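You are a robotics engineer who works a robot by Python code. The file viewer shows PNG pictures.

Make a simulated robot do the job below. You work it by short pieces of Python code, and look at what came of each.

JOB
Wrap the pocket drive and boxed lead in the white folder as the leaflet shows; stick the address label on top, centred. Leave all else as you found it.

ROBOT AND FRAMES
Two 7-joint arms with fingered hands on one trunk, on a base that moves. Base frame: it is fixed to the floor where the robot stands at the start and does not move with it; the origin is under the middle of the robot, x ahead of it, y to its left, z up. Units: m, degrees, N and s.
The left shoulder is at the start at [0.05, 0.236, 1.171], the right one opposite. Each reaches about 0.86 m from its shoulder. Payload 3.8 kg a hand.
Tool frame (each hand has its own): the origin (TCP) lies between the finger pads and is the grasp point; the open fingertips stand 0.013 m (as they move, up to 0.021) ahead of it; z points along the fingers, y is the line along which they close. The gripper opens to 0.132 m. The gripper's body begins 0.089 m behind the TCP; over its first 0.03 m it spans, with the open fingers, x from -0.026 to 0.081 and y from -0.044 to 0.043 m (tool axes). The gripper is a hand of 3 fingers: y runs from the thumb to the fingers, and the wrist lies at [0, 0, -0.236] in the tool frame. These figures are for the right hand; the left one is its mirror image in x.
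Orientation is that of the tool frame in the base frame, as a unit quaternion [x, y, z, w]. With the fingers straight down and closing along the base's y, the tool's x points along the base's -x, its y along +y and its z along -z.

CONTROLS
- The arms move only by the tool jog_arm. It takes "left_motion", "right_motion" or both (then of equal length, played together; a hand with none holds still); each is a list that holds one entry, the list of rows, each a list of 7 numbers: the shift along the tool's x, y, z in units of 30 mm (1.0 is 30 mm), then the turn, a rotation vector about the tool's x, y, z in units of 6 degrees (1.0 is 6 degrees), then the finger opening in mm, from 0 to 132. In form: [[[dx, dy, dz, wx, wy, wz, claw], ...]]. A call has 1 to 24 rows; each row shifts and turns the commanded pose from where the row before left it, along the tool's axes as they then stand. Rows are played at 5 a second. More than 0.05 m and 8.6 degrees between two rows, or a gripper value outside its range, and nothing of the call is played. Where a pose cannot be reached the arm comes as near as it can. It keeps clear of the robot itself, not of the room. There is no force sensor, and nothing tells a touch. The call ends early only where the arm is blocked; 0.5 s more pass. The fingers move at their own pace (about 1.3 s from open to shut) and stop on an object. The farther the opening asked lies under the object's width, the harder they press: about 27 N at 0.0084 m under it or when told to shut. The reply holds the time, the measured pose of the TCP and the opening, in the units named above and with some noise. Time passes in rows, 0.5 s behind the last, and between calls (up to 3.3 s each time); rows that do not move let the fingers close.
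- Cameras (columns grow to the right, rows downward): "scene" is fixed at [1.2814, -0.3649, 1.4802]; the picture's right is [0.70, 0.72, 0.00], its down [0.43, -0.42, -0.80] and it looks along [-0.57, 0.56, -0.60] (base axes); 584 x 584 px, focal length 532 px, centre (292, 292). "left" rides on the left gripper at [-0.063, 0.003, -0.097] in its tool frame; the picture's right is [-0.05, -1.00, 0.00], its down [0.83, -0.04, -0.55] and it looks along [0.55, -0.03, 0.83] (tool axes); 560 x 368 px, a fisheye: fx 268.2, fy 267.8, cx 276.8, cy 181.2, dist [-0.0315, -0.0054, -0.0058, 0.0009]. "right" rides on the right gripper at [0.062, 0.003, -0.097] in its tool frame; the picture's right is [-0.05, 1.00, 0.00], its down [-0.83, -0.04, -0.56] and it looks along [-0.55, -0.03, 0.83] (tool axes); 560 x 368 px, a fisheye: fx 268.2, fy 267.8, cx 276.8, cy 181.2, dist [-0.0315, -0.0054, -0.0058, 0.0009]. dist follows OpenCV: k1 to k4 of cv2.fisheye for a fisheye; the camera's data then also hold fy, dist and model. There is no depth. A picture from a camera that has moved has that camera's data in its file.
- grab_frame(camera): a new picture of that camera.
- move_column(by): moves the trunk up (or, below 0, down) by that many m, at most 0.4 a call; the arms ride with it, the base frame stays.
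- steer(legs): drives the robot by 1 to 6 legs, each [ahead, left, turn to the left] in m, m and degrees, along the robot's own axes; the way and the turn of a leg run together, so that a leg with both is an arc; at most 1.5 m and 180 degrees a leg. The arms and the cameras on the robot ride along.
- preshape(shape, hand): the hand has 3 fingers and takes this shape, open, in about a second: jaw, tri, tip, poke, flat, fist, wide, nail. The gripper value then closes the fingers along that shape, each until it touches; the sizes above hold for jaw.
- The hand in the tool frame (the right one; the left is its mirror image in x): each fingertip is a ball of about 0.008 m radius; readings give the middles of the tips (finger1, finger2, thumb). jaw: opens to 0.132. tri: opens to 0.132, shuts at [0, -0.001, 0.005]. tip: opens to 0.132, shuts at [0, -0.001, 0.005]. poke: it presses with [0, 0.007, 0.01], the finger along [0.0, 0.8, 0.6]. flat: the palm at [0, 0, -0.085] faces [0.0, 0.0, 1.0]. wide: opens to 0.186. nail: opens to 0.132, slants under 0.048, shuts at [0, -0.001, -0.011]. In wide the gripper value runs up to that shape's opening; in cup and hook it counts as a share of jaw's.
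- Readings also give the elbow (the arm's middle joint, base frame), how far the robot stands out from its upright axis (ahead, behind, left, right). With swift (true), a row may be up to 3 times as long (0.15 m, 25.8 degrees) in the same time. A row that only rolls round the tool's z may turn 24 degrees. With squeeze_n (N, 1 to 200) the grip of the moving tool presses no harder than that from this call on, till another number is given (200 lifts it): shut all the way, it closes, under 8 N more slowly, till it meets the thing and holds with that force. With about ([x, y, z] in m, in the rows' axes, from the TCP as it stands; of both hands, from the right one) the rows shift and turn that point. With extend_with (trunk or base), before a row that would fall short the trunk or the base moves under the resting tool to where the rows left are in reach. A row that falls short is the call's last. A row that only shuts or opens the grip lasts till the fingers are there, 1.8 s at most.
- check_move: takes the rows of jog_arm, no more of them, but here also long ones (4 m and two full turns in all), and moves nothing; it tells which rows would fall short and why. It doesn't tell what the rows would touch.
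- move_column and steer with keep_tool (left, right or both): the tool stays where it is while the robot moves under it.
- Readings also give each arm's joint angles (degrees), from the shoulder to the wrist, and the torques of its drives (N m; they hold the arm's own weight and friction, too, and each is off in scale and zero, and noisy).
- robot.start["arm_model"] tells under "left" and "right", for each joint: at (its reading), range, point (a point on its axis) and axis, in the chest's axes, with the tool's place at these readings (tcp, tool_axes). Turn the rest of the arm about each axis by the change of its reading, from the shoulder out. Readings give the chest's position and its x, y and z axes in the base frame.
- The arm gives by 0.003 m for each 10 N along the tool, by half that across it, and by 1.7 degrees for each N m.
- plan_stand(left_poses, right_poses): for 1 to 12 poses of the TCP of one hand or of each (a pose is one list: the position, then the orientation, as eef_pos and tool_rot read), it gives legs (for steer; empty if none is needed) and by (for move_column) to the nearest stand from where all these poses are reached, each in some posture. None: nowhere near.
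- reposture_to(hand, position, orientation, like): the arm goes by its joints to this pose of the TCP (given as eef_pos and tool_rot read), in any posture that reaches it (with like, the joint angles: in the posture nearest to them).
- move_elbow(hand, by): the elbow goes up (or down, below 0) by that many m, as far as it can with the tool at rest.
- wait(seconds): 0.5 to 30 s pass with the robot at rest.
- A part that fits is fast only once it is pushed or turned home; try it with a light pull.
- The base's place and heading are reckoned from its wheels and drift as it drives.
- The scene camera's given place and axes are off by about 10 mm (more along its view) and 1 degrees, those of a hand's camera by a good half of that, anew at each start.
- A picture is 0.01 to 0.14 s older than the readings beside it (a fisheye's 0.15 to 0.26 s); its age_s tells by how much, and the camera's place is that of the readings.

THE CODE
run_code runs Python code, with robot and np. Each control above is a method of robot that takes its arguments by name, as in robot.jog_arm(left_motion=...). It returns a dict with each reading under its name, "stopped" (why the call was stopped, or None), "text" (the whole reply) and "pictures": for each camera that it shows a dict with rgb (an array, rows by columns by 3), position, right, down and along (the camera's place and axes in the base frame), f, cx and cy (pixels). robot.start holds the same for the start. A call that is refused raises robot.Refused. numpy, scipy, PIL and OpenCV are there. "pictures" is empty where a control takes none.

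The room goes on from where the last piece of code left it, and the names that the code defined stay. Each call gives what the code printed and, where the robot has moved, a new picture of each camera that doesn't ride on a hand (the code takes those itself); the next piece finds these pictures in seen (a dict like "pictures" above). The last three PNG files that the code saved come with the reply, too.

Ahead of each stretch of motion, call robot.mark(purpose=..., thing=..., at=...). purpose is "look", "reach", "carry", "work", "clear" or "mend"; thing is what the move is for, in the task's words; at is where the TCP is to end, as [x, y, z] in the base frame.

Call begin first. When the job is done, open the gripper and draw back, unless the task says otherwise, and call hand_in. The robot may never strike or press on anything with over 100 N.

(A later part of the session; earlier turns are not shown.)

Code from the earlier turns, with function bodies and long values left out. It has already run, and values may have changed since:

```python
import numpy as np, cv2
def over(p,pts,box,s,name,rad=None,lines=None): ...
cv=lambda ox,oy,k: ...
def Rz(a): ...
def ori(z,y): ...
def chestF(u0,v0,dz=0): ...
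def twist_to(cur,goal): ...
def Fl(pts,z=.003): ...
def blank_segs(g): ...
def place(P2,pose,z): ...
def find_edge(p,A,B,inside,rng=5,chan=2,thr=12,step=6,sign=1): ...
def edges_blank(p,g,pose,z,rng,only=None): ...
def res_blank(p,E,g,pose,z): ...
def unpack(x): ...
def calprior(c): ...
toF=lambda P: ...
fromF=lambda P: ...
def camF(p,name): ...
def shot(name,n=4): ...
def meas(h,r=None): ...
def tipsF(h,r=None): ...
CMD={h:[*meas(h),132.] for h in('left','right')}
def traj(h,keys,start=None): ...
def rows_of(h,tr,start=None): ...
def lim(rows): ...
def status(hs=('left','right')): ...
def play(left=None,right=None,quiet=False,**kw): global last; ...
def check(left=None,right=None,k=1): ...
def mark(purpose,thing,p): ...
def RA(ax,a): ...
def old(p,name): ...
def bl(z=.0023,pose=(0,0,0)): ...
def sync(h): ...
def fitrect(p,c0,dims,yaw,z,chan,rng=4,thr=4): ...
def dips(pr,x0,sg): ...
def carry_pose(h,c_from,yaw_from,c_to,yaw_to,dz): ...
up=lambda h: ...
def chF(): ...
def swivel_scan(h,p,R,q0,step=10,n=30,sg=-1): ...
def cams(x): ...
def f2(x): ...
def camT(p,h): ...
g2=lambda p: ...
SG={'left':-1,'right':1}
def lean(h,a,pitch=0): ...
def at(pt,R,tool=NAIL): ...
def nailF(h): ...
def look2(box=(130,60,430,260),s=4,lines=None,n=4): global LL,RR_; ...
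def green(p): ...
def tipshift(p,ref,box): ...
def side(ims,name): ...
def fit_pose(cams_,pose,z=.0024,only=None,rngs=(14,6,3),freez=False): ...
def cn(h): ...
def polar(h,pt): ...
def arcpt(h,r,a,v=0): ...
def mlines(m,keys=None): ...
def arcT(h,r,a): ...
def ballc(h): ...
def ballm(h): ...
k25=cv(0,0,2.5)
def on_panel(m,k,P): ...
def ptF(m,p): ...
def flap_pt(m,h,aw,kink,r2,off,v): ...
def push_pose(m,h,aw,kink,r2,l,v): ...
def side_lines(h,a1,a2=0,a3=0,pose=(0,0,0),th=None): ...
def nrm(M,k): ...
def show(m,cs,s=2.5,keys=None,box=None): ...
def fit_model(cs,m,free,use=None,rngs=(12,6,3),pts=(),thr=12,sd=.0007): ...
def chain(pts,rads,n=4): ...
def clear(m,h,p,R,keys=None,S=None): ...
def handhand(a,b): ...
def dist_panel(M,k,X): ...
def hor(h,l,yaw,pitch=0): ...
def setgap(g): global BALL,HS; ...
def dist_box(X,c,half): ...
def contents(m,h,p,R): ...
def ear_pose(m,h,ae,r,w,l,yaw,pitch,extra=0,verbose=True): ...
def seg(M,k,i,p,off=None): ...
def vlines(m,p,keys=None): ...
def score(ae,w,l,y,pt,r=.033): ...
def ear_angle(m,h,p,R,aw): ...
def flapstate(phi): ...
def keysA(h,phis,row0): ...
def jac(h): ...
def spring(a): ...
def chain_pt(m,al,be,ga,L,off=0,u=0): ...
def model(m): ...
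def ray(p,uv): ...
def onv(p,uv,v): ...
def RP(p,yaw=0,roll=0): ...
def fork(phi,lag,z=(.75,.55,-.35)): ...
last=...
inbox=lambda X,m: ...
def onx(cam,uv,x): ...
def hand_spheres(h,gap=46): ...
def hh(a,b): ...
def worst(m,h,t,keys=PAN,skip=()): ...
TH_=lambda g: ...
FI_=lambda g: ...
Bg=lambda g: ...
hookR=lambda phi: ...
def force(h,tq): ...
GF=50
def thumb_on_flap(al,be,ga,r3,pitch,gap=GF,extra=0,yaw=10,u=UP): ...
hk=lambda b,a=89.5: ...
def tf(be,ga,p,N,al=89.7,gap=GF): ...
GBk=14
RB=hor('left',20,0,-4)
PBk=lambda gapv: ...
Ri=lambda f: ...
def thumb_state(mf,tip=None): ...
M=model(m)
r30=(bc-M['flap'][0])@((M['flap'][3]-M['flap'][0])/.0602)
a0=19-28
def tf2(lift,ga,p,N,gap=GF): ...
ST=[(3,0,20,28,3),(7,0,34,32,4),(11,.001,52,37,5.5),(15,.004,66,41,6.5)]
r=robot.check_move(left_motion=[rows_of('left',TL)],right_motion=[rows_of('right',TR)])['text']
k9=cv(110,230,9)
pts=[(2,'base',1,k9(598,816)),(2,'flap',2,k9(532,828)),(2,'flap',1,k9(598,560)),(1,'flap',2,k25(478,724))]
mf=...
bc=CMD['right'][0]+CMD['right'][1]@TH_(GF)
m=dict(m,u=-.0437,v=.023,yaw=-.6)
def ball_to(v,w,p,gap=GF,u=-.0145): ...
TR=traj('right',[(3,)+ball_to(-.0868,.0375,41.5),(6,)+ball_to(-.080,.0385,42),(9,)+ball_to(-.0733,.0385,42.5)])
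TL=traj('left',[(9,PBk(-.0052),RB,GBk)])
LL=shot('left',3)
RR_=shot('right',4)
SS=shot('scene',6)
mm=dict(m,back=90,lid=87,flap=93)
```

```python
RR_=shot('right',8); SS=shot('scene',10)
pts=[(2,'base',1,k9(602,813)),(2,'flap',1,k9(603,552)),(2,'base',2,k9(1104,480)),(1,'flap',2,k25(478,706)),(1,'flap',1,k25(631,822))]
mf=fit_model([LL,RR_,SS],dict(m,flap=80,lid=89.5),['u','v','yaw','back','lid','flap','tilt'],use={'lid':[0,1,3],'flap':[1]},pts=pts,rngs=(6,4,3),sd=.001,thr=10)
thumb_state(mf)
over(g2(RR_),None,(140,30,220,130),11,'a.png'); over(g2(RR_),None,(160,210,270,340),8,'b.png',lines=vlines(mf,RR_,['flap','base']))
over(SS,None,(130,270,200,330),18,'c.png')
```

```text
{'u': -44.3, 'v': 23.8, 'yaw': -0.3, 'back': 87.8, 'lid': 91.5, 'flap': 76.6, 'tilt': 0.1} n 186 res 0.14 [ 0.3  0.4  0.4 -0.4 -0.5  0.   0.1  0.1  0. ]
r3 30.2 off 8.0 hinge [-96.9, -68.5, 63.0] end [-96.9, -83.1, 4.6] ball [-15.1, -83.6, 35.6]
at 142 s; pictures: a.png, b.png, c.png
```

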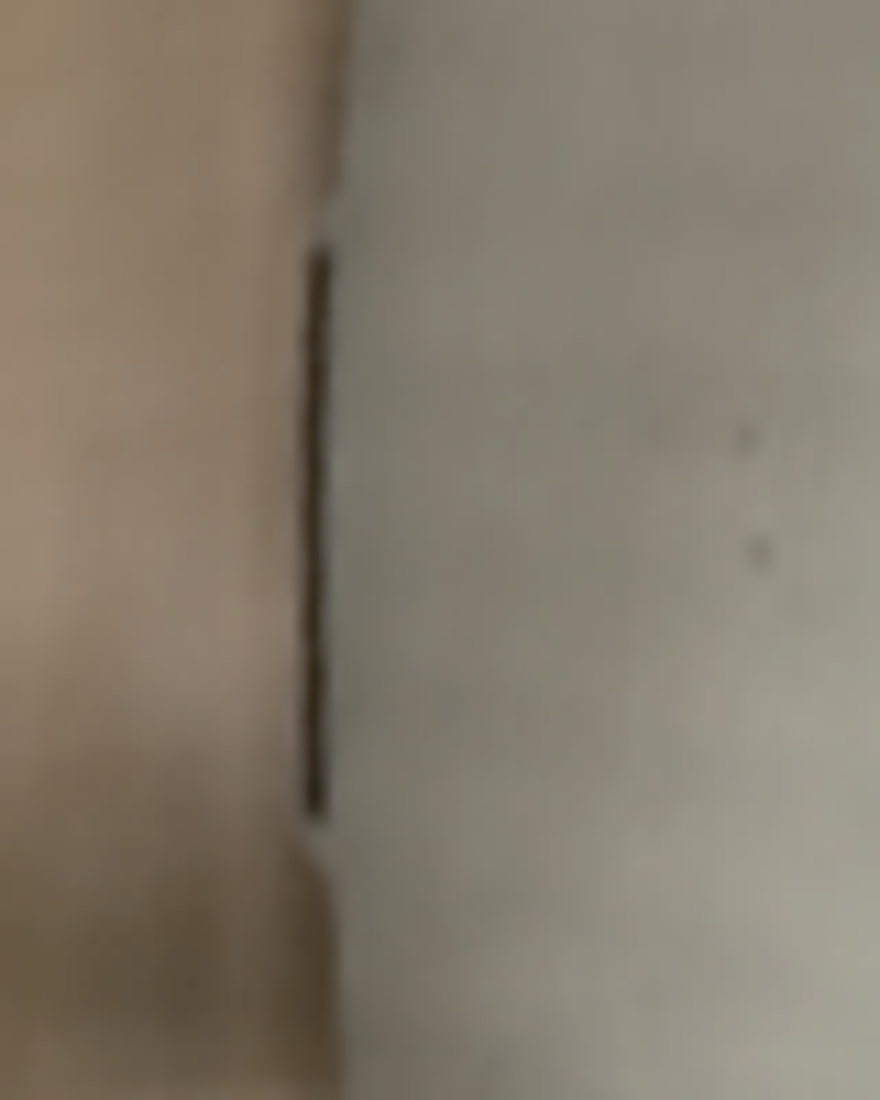

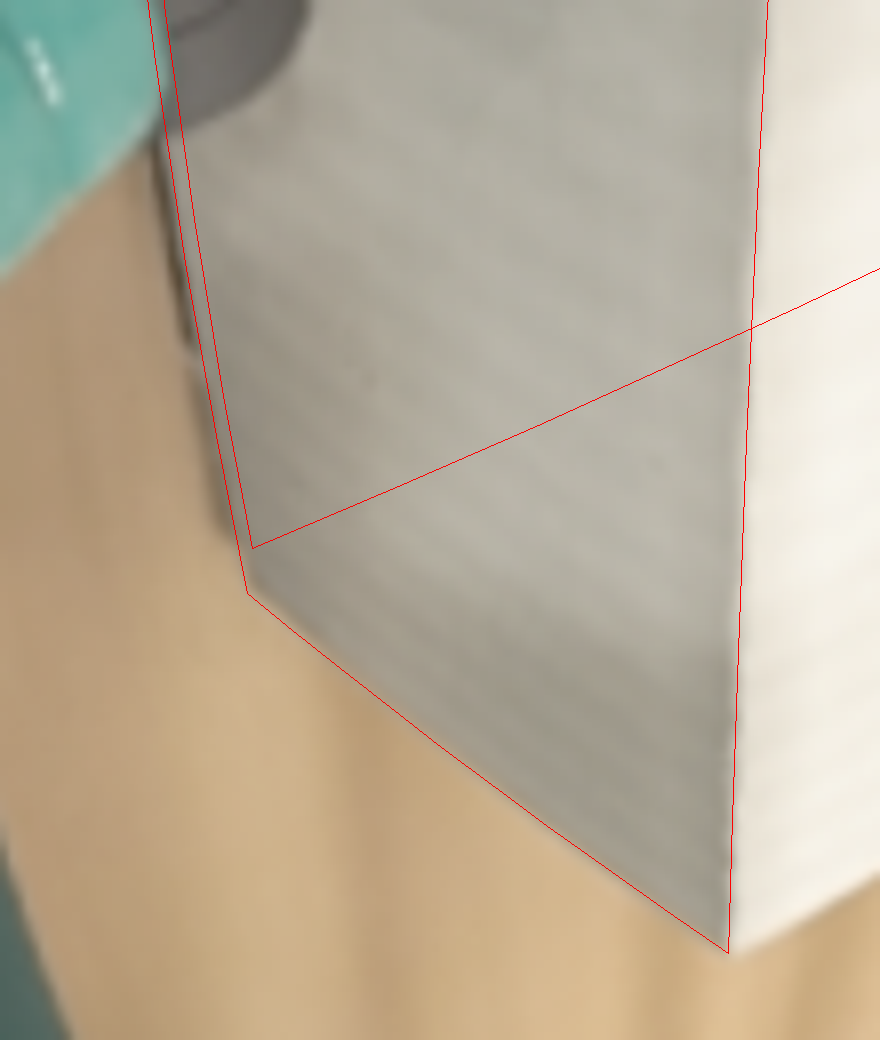

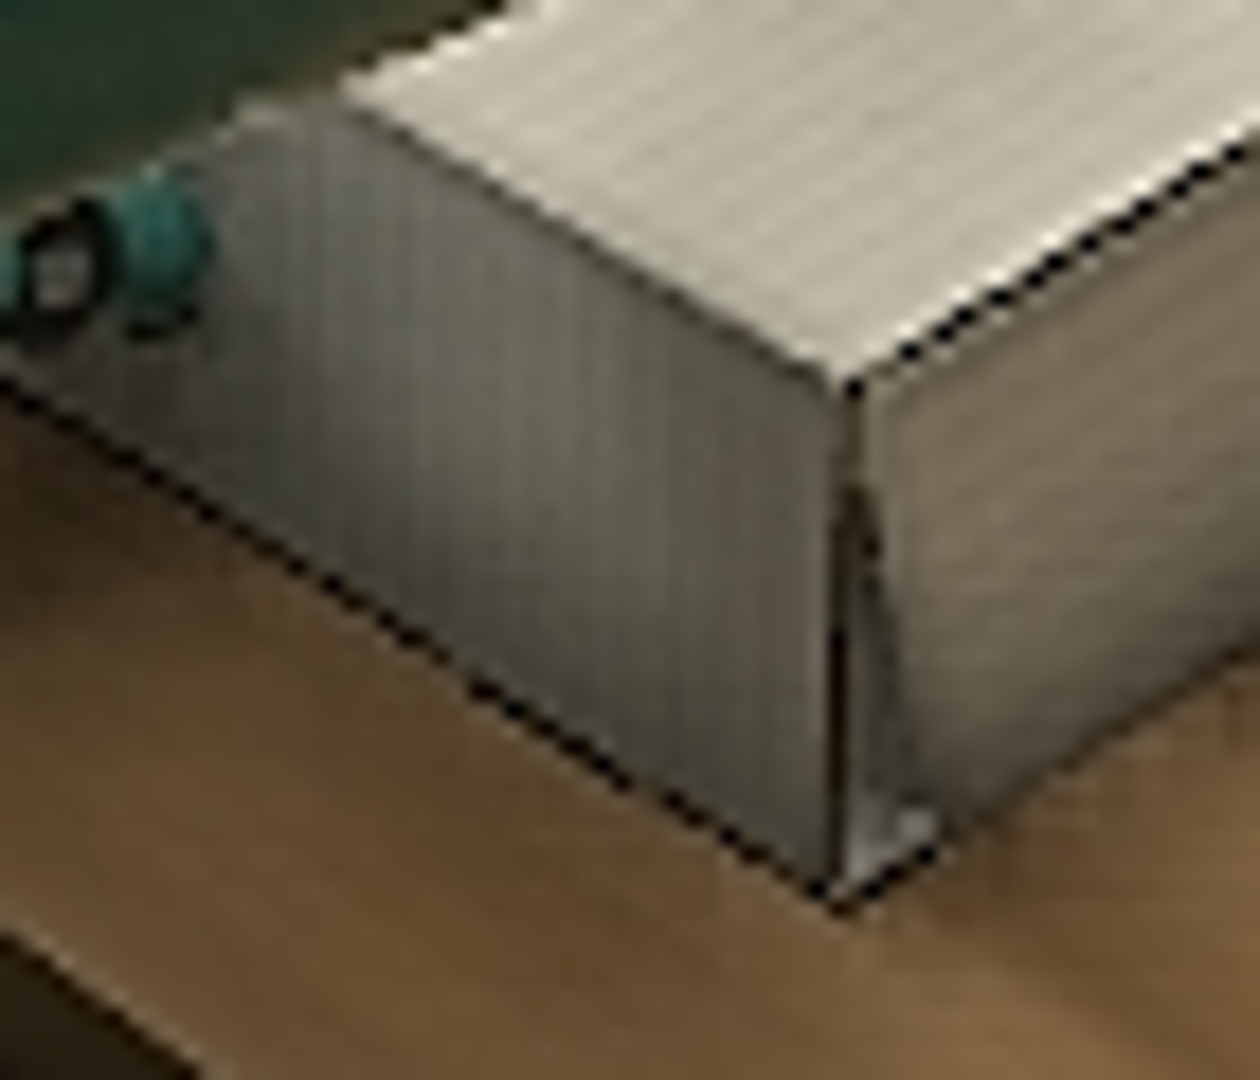

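```python
TR=traj('right',[(2,)+ball_to(-.0775,.040,42.5),(5,)+ball_to(-.0785,.0455,42.5)])
TL=traj('left',[(3,PBk(-.0042),RB,GBk)])
mark('work','front flap of the white folder',TR[-1][0])
ok=play(TL,TR)
LL=shot('left',3); RR_=shot('right',6); SS=shot('scene',8)
mm=dict(mf,back=88.5,lid=88,flap=80)
show(mm,[LL,RR_],keys=['lid','flap','base']); over(g2(SS),None,(110,230,260,340),9,'c.png')
```

```text
["left joints allow a turn about the tool's z of: [120.0, -250.0]", "right joints allow a turn about the tool's z of: [140.0, -360.0]"]
t 143.4 chest [   8. -446.  357.]
left TCP [-85.2 112.9  19.7] err [-1.4  2.1  1. ] [-0.2  0.2  1. ] gap 0.0136 q [66.7, 31.9, -34.3, 68.6, 70.5, -91.5, -52.6] elb [-316. -126.  208.]
    tips [[-74.6, 101.9, 36.0], [-74.9, 125.8, 33.2], [-104.4, 113.7, 25.3]] tq [10.86, 5.65, 3.26, 3.64, 1.07, -0.8, -0.43]
right TCP [-61.9 -37.   70. ] err [ 0.7 -3.7 -1.4] [-0.8  0.2  0.3] gap 0.0468 q [96.4, 21.1, -91.0, 117.2, 35.5, -91.4, 111.3] elb [233. -88. 317.]
    tips [[-78.4, -11.6, 87.3], [-54.8, -6.8, 87.4], [-58.5, -58.0, 45.6]] tq [11.97, 6.7, 4.93, -1.93, -1.28, -0.88, -0.13]
at 143 s; pictures: scene, a.png, b.png, c.png
```

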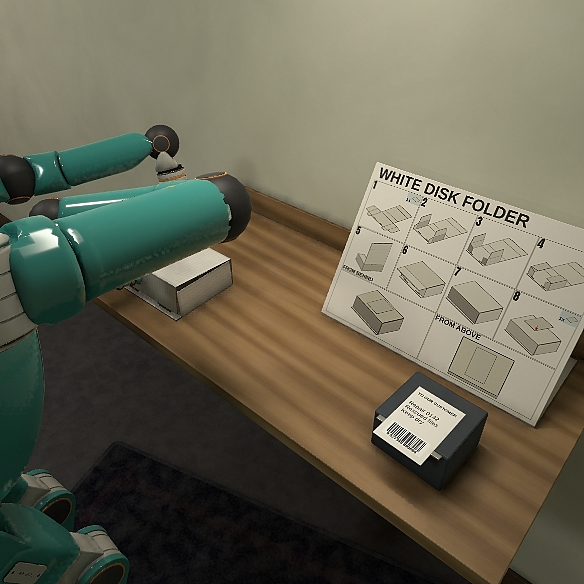

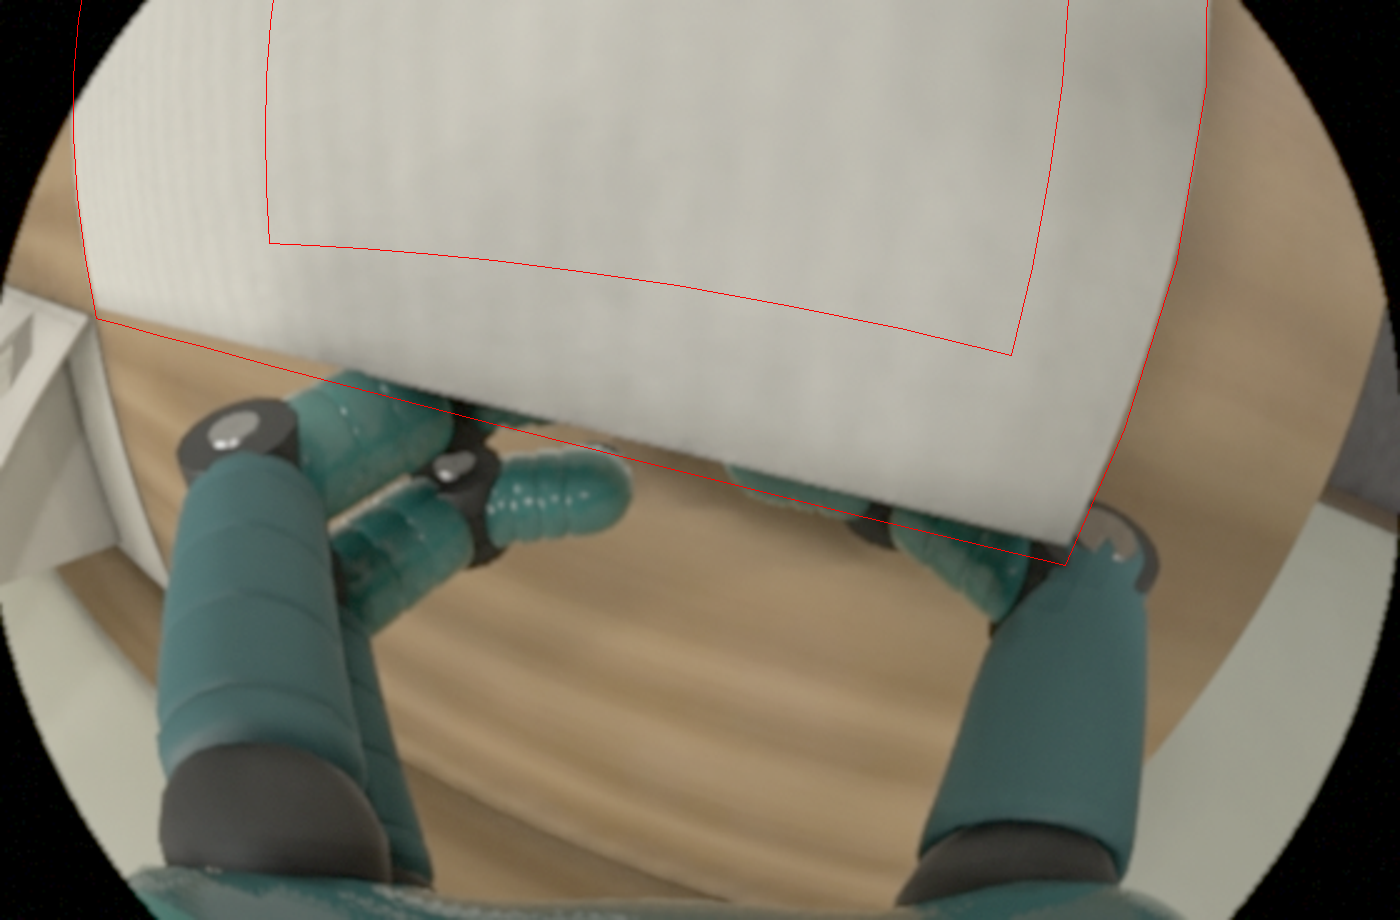

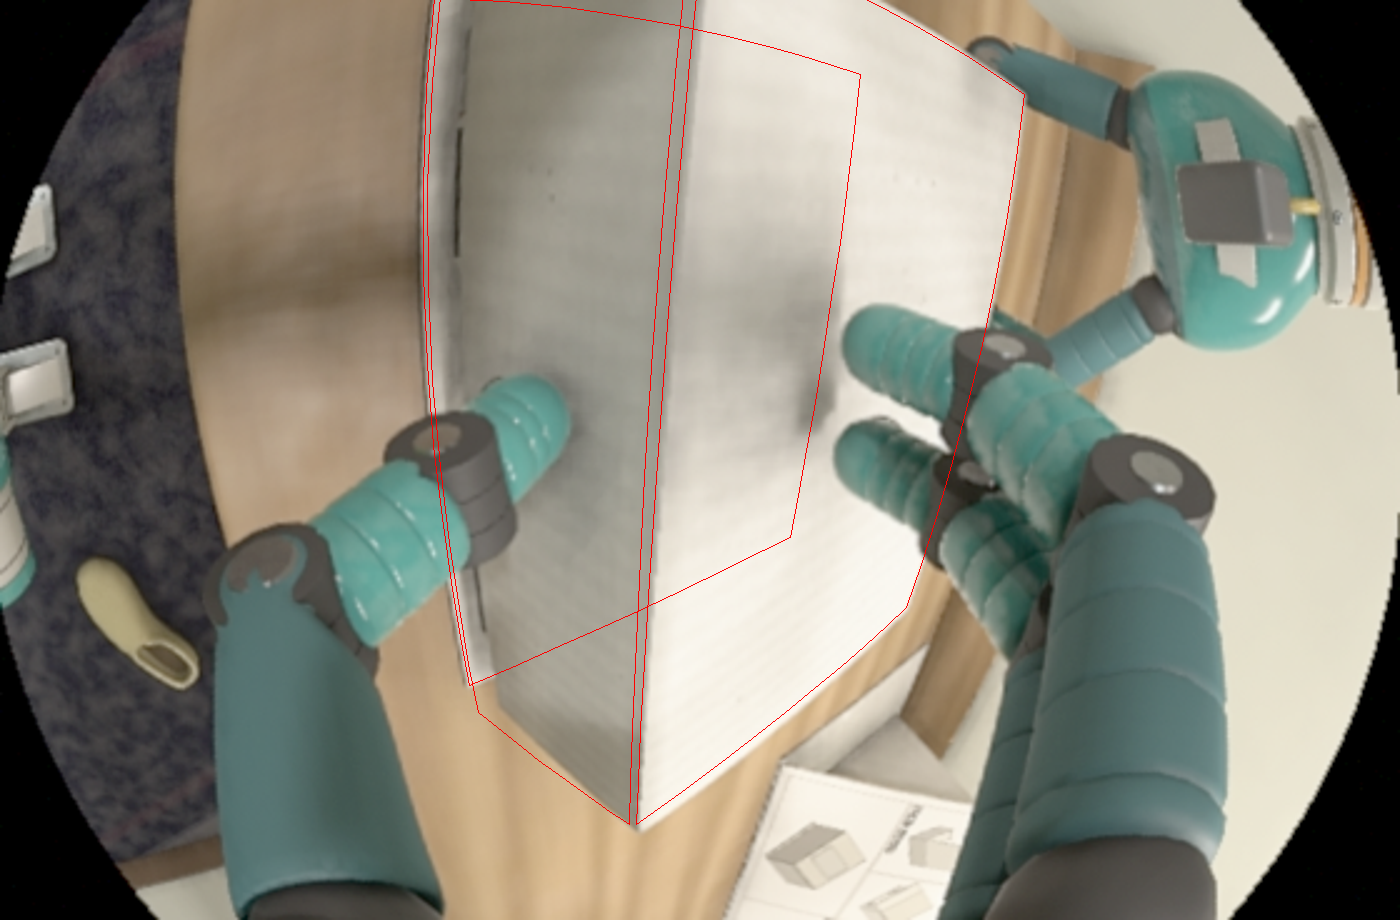

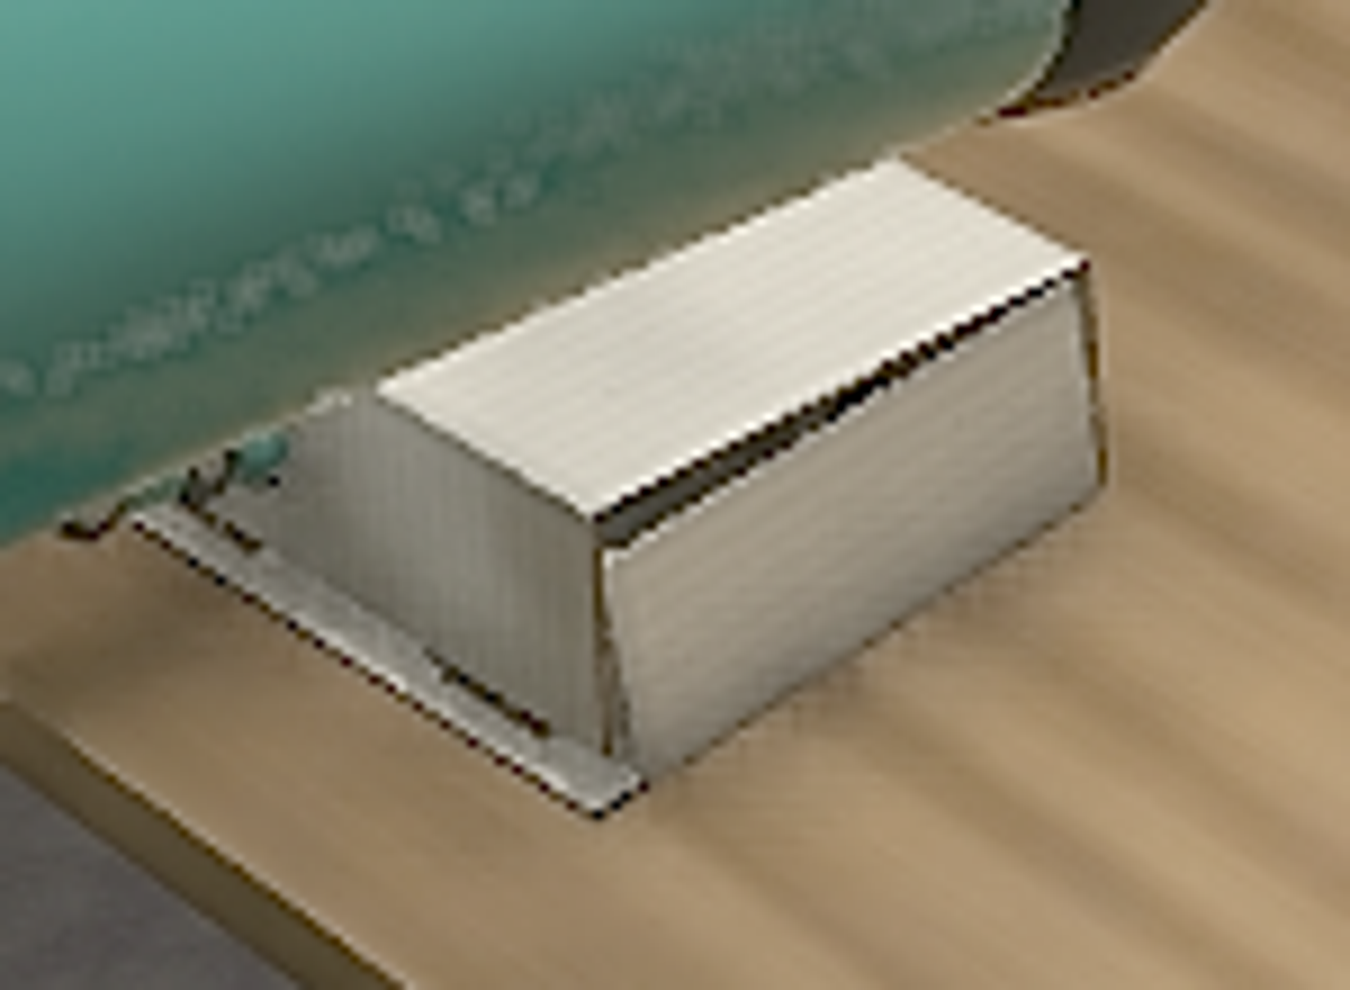

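```python
TR=traj('right',[(4,)+ball_to(-.0722,.0435,42)])
TL=traj('left',[(4,PBk(-.0056),RB,GBk)])
mark('work','front flap of the white folder',TR[-1][0])
ok=play(TL,TR)
LL=shot('left',3); RR_=shot('right',8); SS=shot('scene',8)
mm=dict(mf,back=89,lid=87.5,flap=92,tilt=0)
mf=fit_model([LL,RR_,SS],mm,['u','v','yaw','back','lid','flap'],use={'lid':[0,1,3],'flap':[1],'base':[0]},rngs=(6,4,3),sd=.001,thr=10)
thumb_state(mf)
over(g2(RR_),None,(150,10,230,130),10,'a.png'); over(g2(RR_),None,(0,0,560,368),2.5,'b.png',lines=vlines(mf,RR_,['flap','base']))
over(g2(SS),None,(110,230,260,340),9,'c.png')
```

```text
["left joints allow a turn about the tool's z of: [120.0, -250.0]", "right joints allow a turn about the tool's z of: [140.0, -360.0]"]
t 144.7 chest [   8. -446.  357.]
left TCP [-85.1 112.4  19.6] err [-1.2  3.1  0.9] [-0.1  0.2  0.8] gap 0.0139 q [66.6, 31.9, -34.3, 68.8, 70.5, -91.5, -52.5] elb [-316. -126.  208.]
    tips [[-74.4, 101.4, 35.9], [-74.7, 125.3, 33.1], [-104.2, 113.3, 25.2]] tq [10.75, 5.24, 3.04, 3.64, 1.3, -1.02, -0.43]
right TCP [-64.  -32.1  68.8] err [-1.4 -5.3 -0.4] [-0.9 -0.3  0. ] gap 0.0498 q [96.5, 21.1, -90.5, 115.9, 36.4, -90.6, 110.2] elb [235. -86. 318.]
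    tips [[-80.5, -6.4, 85.6], [-56.9, -1.8, 85.9], [-59.4, -54.9, 42.5]] tq [11.88, 7.34, 4.8, -3.2, -1.35, -0.87, -0.17]
{'u': -44.1, 'v': 23.6, 'yaw': -0.6, 'back': 90.8, 'lid': 85.5, 'flap': 93.5} n 217 res 0.07 [-0.2  0.3  0.4  0.2 -0.5 -0.9  0.   0.1 -0. ]
r3 27.9 off 7.2 hinge [-96.9, -71.4, 70.4] end [-96.9, -71.6, 10.2] ball [-14.5, -78.6, 42.5]
at 145 s; pictures: scene, a.png, b.png, c.png
```

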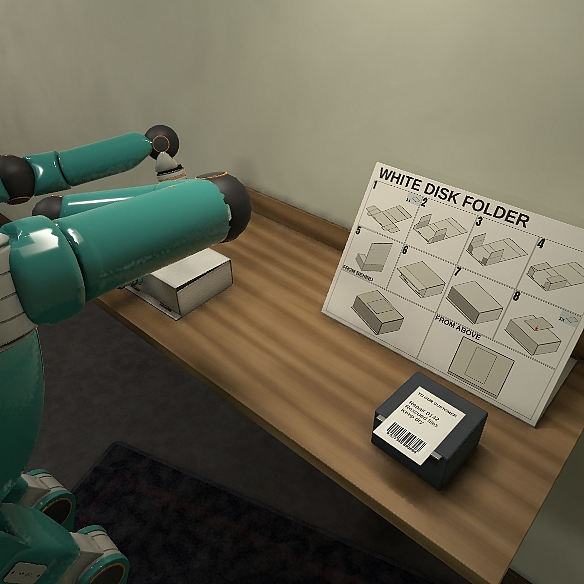

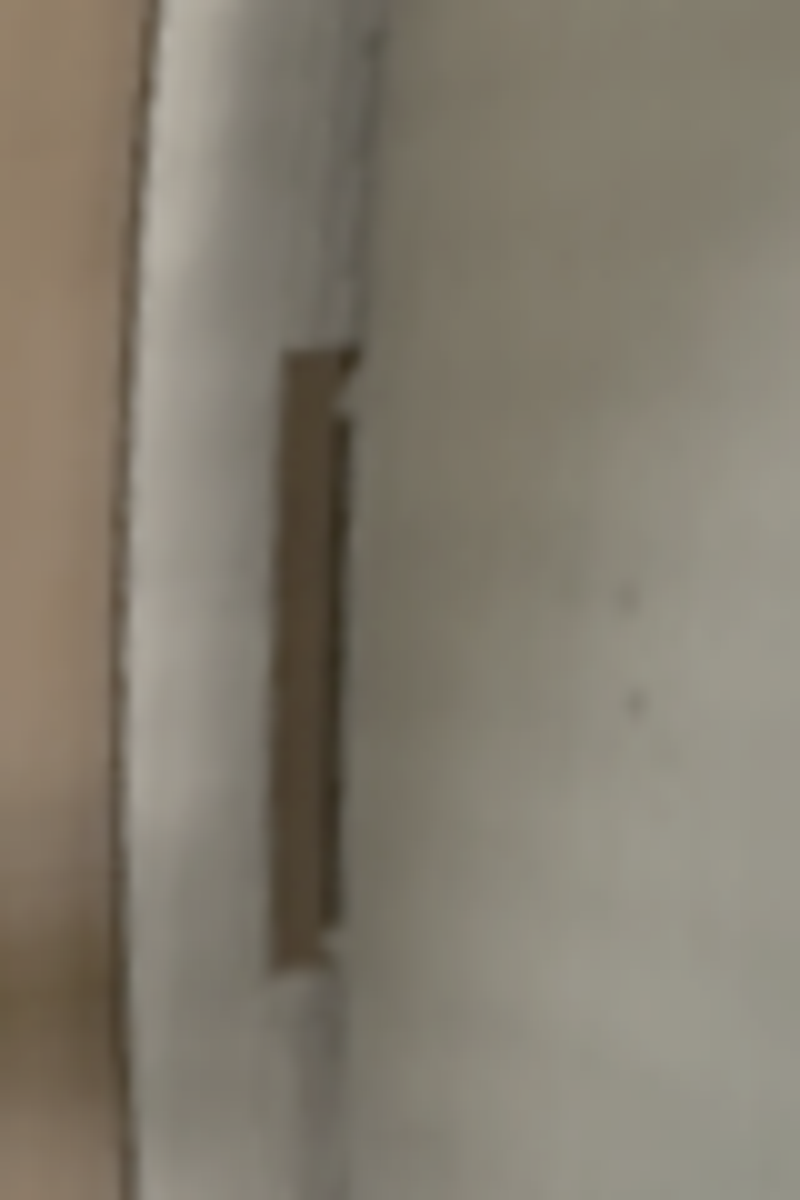

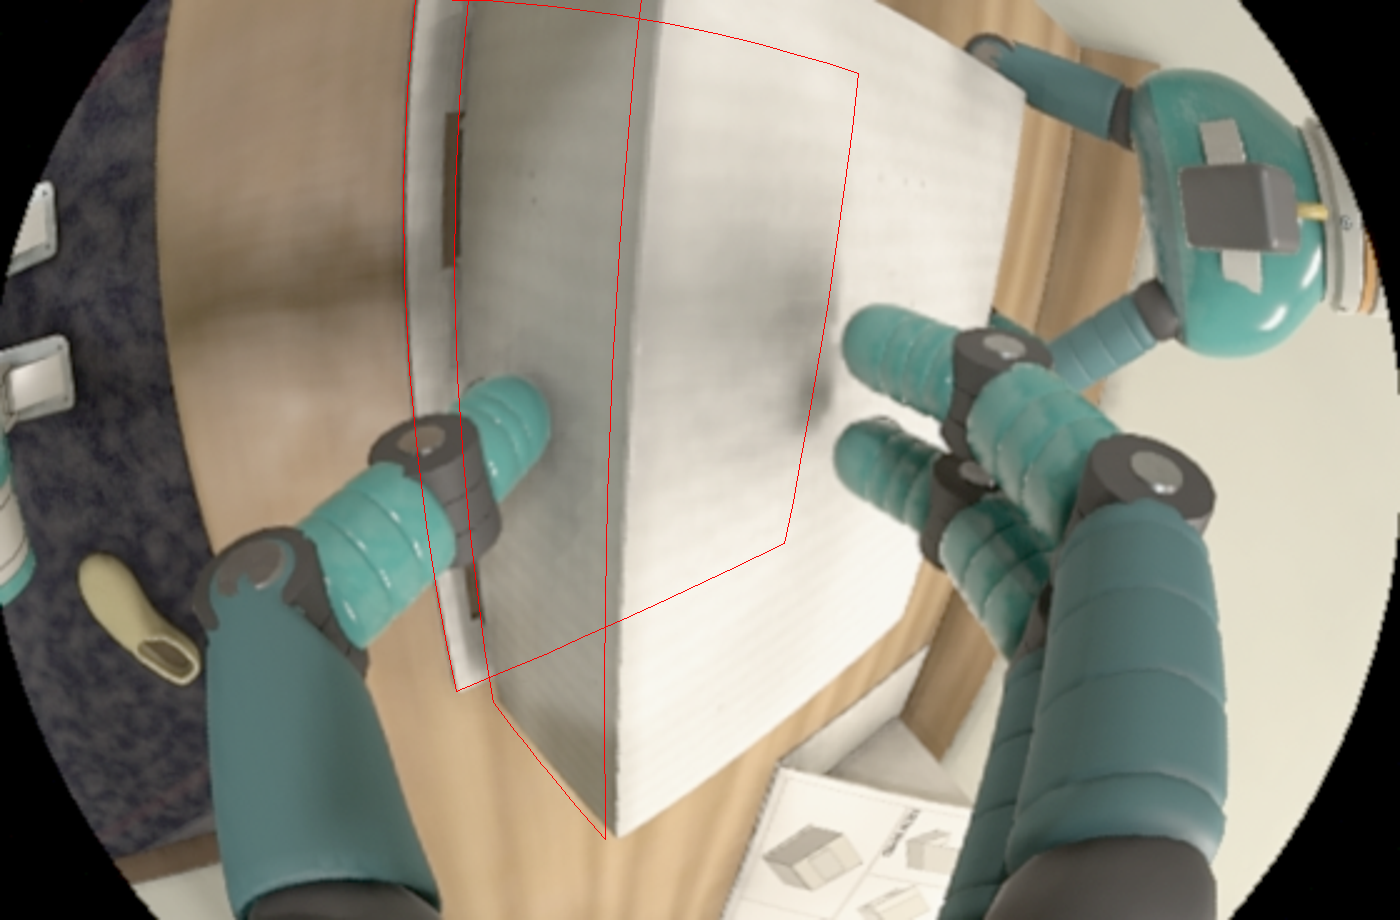

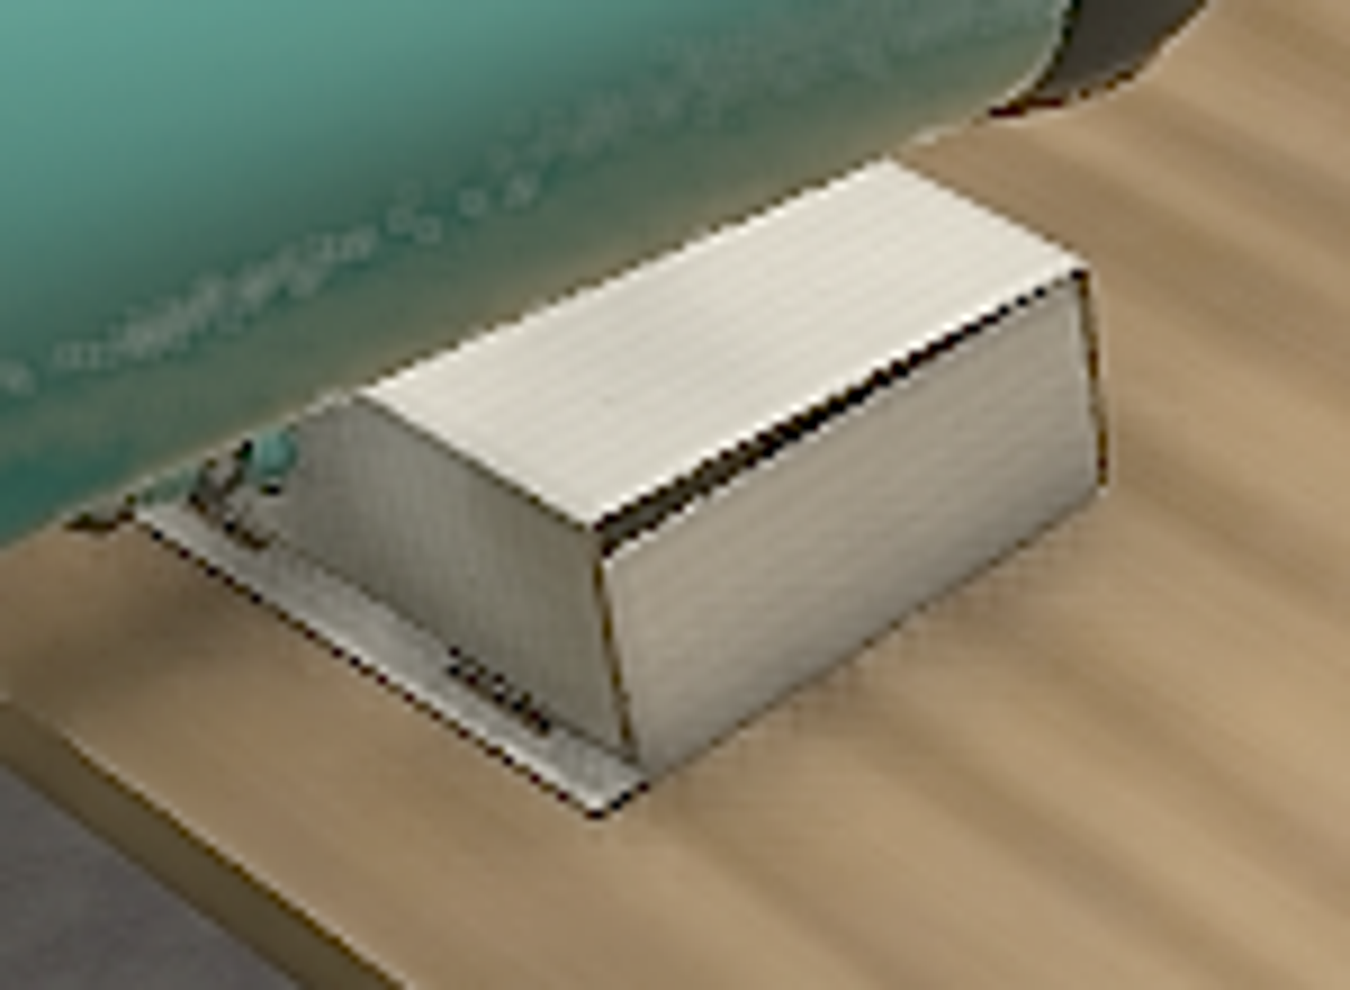

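```python
tq0={h:np.array(last[h+'_joint torques']) for h in SG}
TR=traj('right',[(5,)+ball_to(-.0722,.0345,37.5),(10,)+ball_to(-.0726,.0315,30.5)])
print('finger ball',inbox(TR[-1][0]+TR[-1][1]@FI_(GF),m))
mark('work','tabs of the front flap',TR[-1][0])
ok=play(None,TR)
print(force('right',tq0['right']))
LL=shot('left',3); RR_=shot('right',8); SS=shot('scene',8)
mm=dict(mf,back=90,lid=90.3,flap=89.7,tilt=0)
over(g2(RR_),None,(150,0,240,130),9,'a.png'); over(g2(RR_),None,(0,0,560,368),2.5,'b.png')
over(g2(SS),None,(110,230,260,340),9,'c.png')
```

```text
finger ball [-24.6, -15.2, 64.6]
["right joints allow a turn about the tool's z of: [140.0, -360.0]"]
t 147.2 chest [   8. -446.  357.]
right TCP [-63.8 -27.9  56.4] err [-0.4 -5.3  4.2] [0.4 0.6 0.1] gap 0.0508 q [96.4, 22.8, -86.9, 110.7, 47.6, -84.5, 102.9] elb [245. -88. 321.]
    tips [[-81.0, 1.8, 69.9], [-56.8, 6.1, 69.2], [-59.6, -55.6, 34.0]] tq [9.25, 6.99, 2.0, -4.26, -0.65, -0.32, -0.05]
[ -2.    2.1 -10.2]
at 147 s; pictures: scene, a.png, b.png, c.png
```

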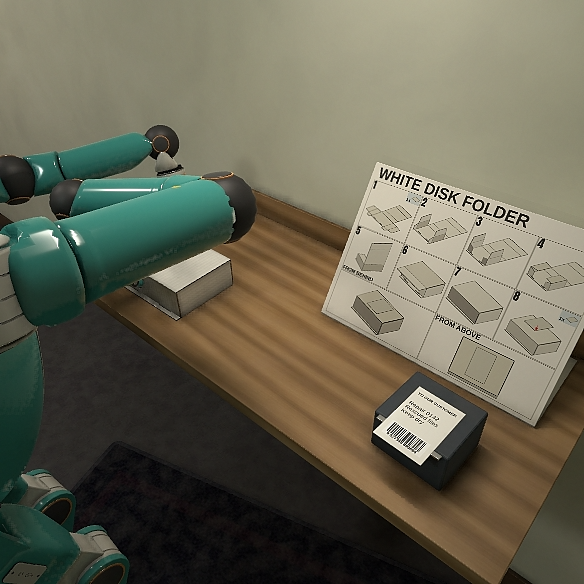

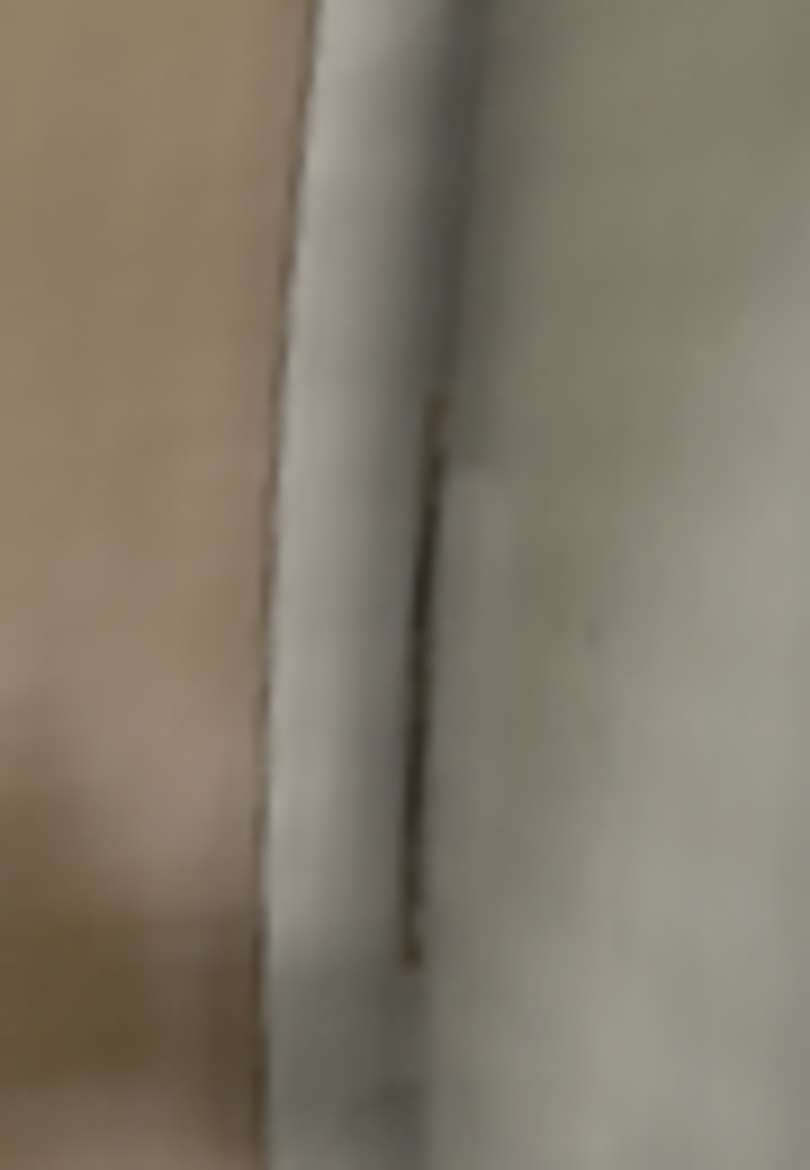

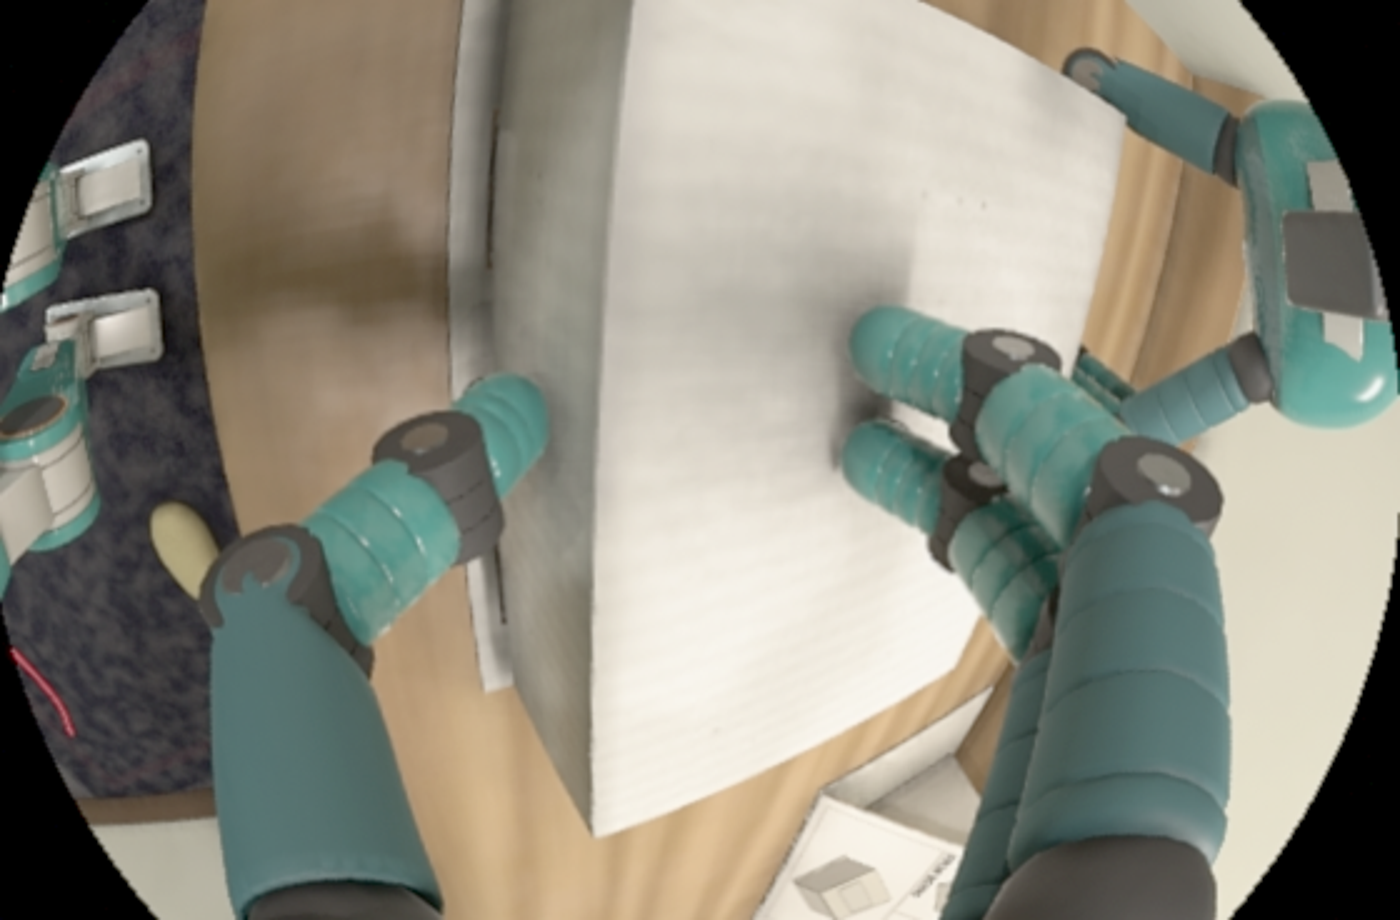

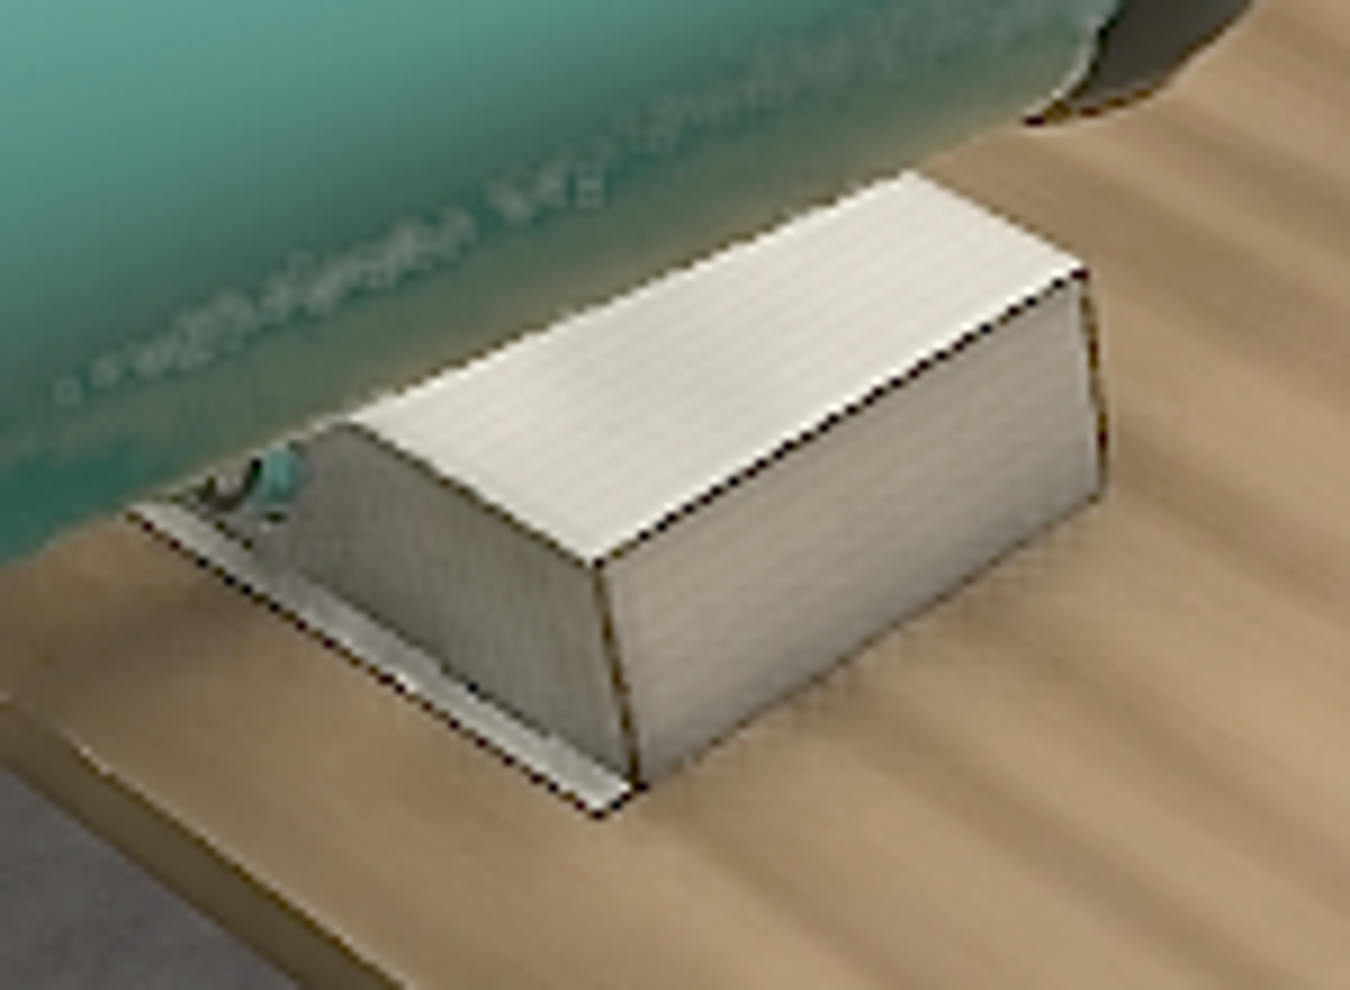

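```python
p0,R0_,_=CMD['right']; f0=p0+R0_@FI_(GF); dv=Rz(m['yaw']+10)@np.array([0,1.,0])
TR=traj('right',[(4,at(f0-.005*dv,R0_,FI_(64)),R0_,64),(8,at(f0-.005*dv+[0,0,.012],R0_,FI_(64)),R0_,64)])
TL=traj('left',[(4,PBk(.004),RB,GBk),(8,PBk(.010),RB,GBk)])
mark('clear','white folder',TR[-1][0])
ok=play(TL,TR)
LL=shot('left',3); RR_=shot('right',8); SS=shot('scene',8)
over(g2(RR_),None,(130,0,220,130),9,'a.png'); over(g2(RR_),None,(0,0,560,368),2.5,'b.png')
over(g2(SS),None,(110,230,260,340),9,'c.png')
```

```text
["left joints allow a turn about the tool's z of: [110.0, -250.0]", "right joints allow a turn about the tool's z of: [140.0, -360.0]"]
t 149.1 chest [   8. -444.  356.]
left TCP [-84.  125.   19.2] err [-0.3  0.   0.5] [0.1 0.1 0.3] gap 0.0137 q [68.8, 30.8, -34.5, 64.2, 70.5, -91.0, -55.4] elb [-309. -116.  214.]
    tips [[-73.5, 113.8, 35.4], [-73.5, 137.8, 32.8], [-103.1, 126.0, 24.8]] tq [12.42, 7.62, 3.92, 2.31, 0.15, 0.18, -0.12]
right TCP [-62.5 -32.3  61.4] err [-0.9  1.2  0.7] [ 0.1 -0.   0. ] gap 0.0638 q [97.4, 23.0, -87.0, 111.7, 49.0, -85.1, 103.5] elb [243. -87. 328.]
    tips [[-80.8, 1.6, 77.4], [-56.7, 6.8, 76.6], [-57.6, -65.0, 37.0]] tq [10.51, 4.01, 4.39, 1.09, -0.16, 0.06, -0.1]
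at 149 s; pictures: scene, a.png, b.png, c.png
```

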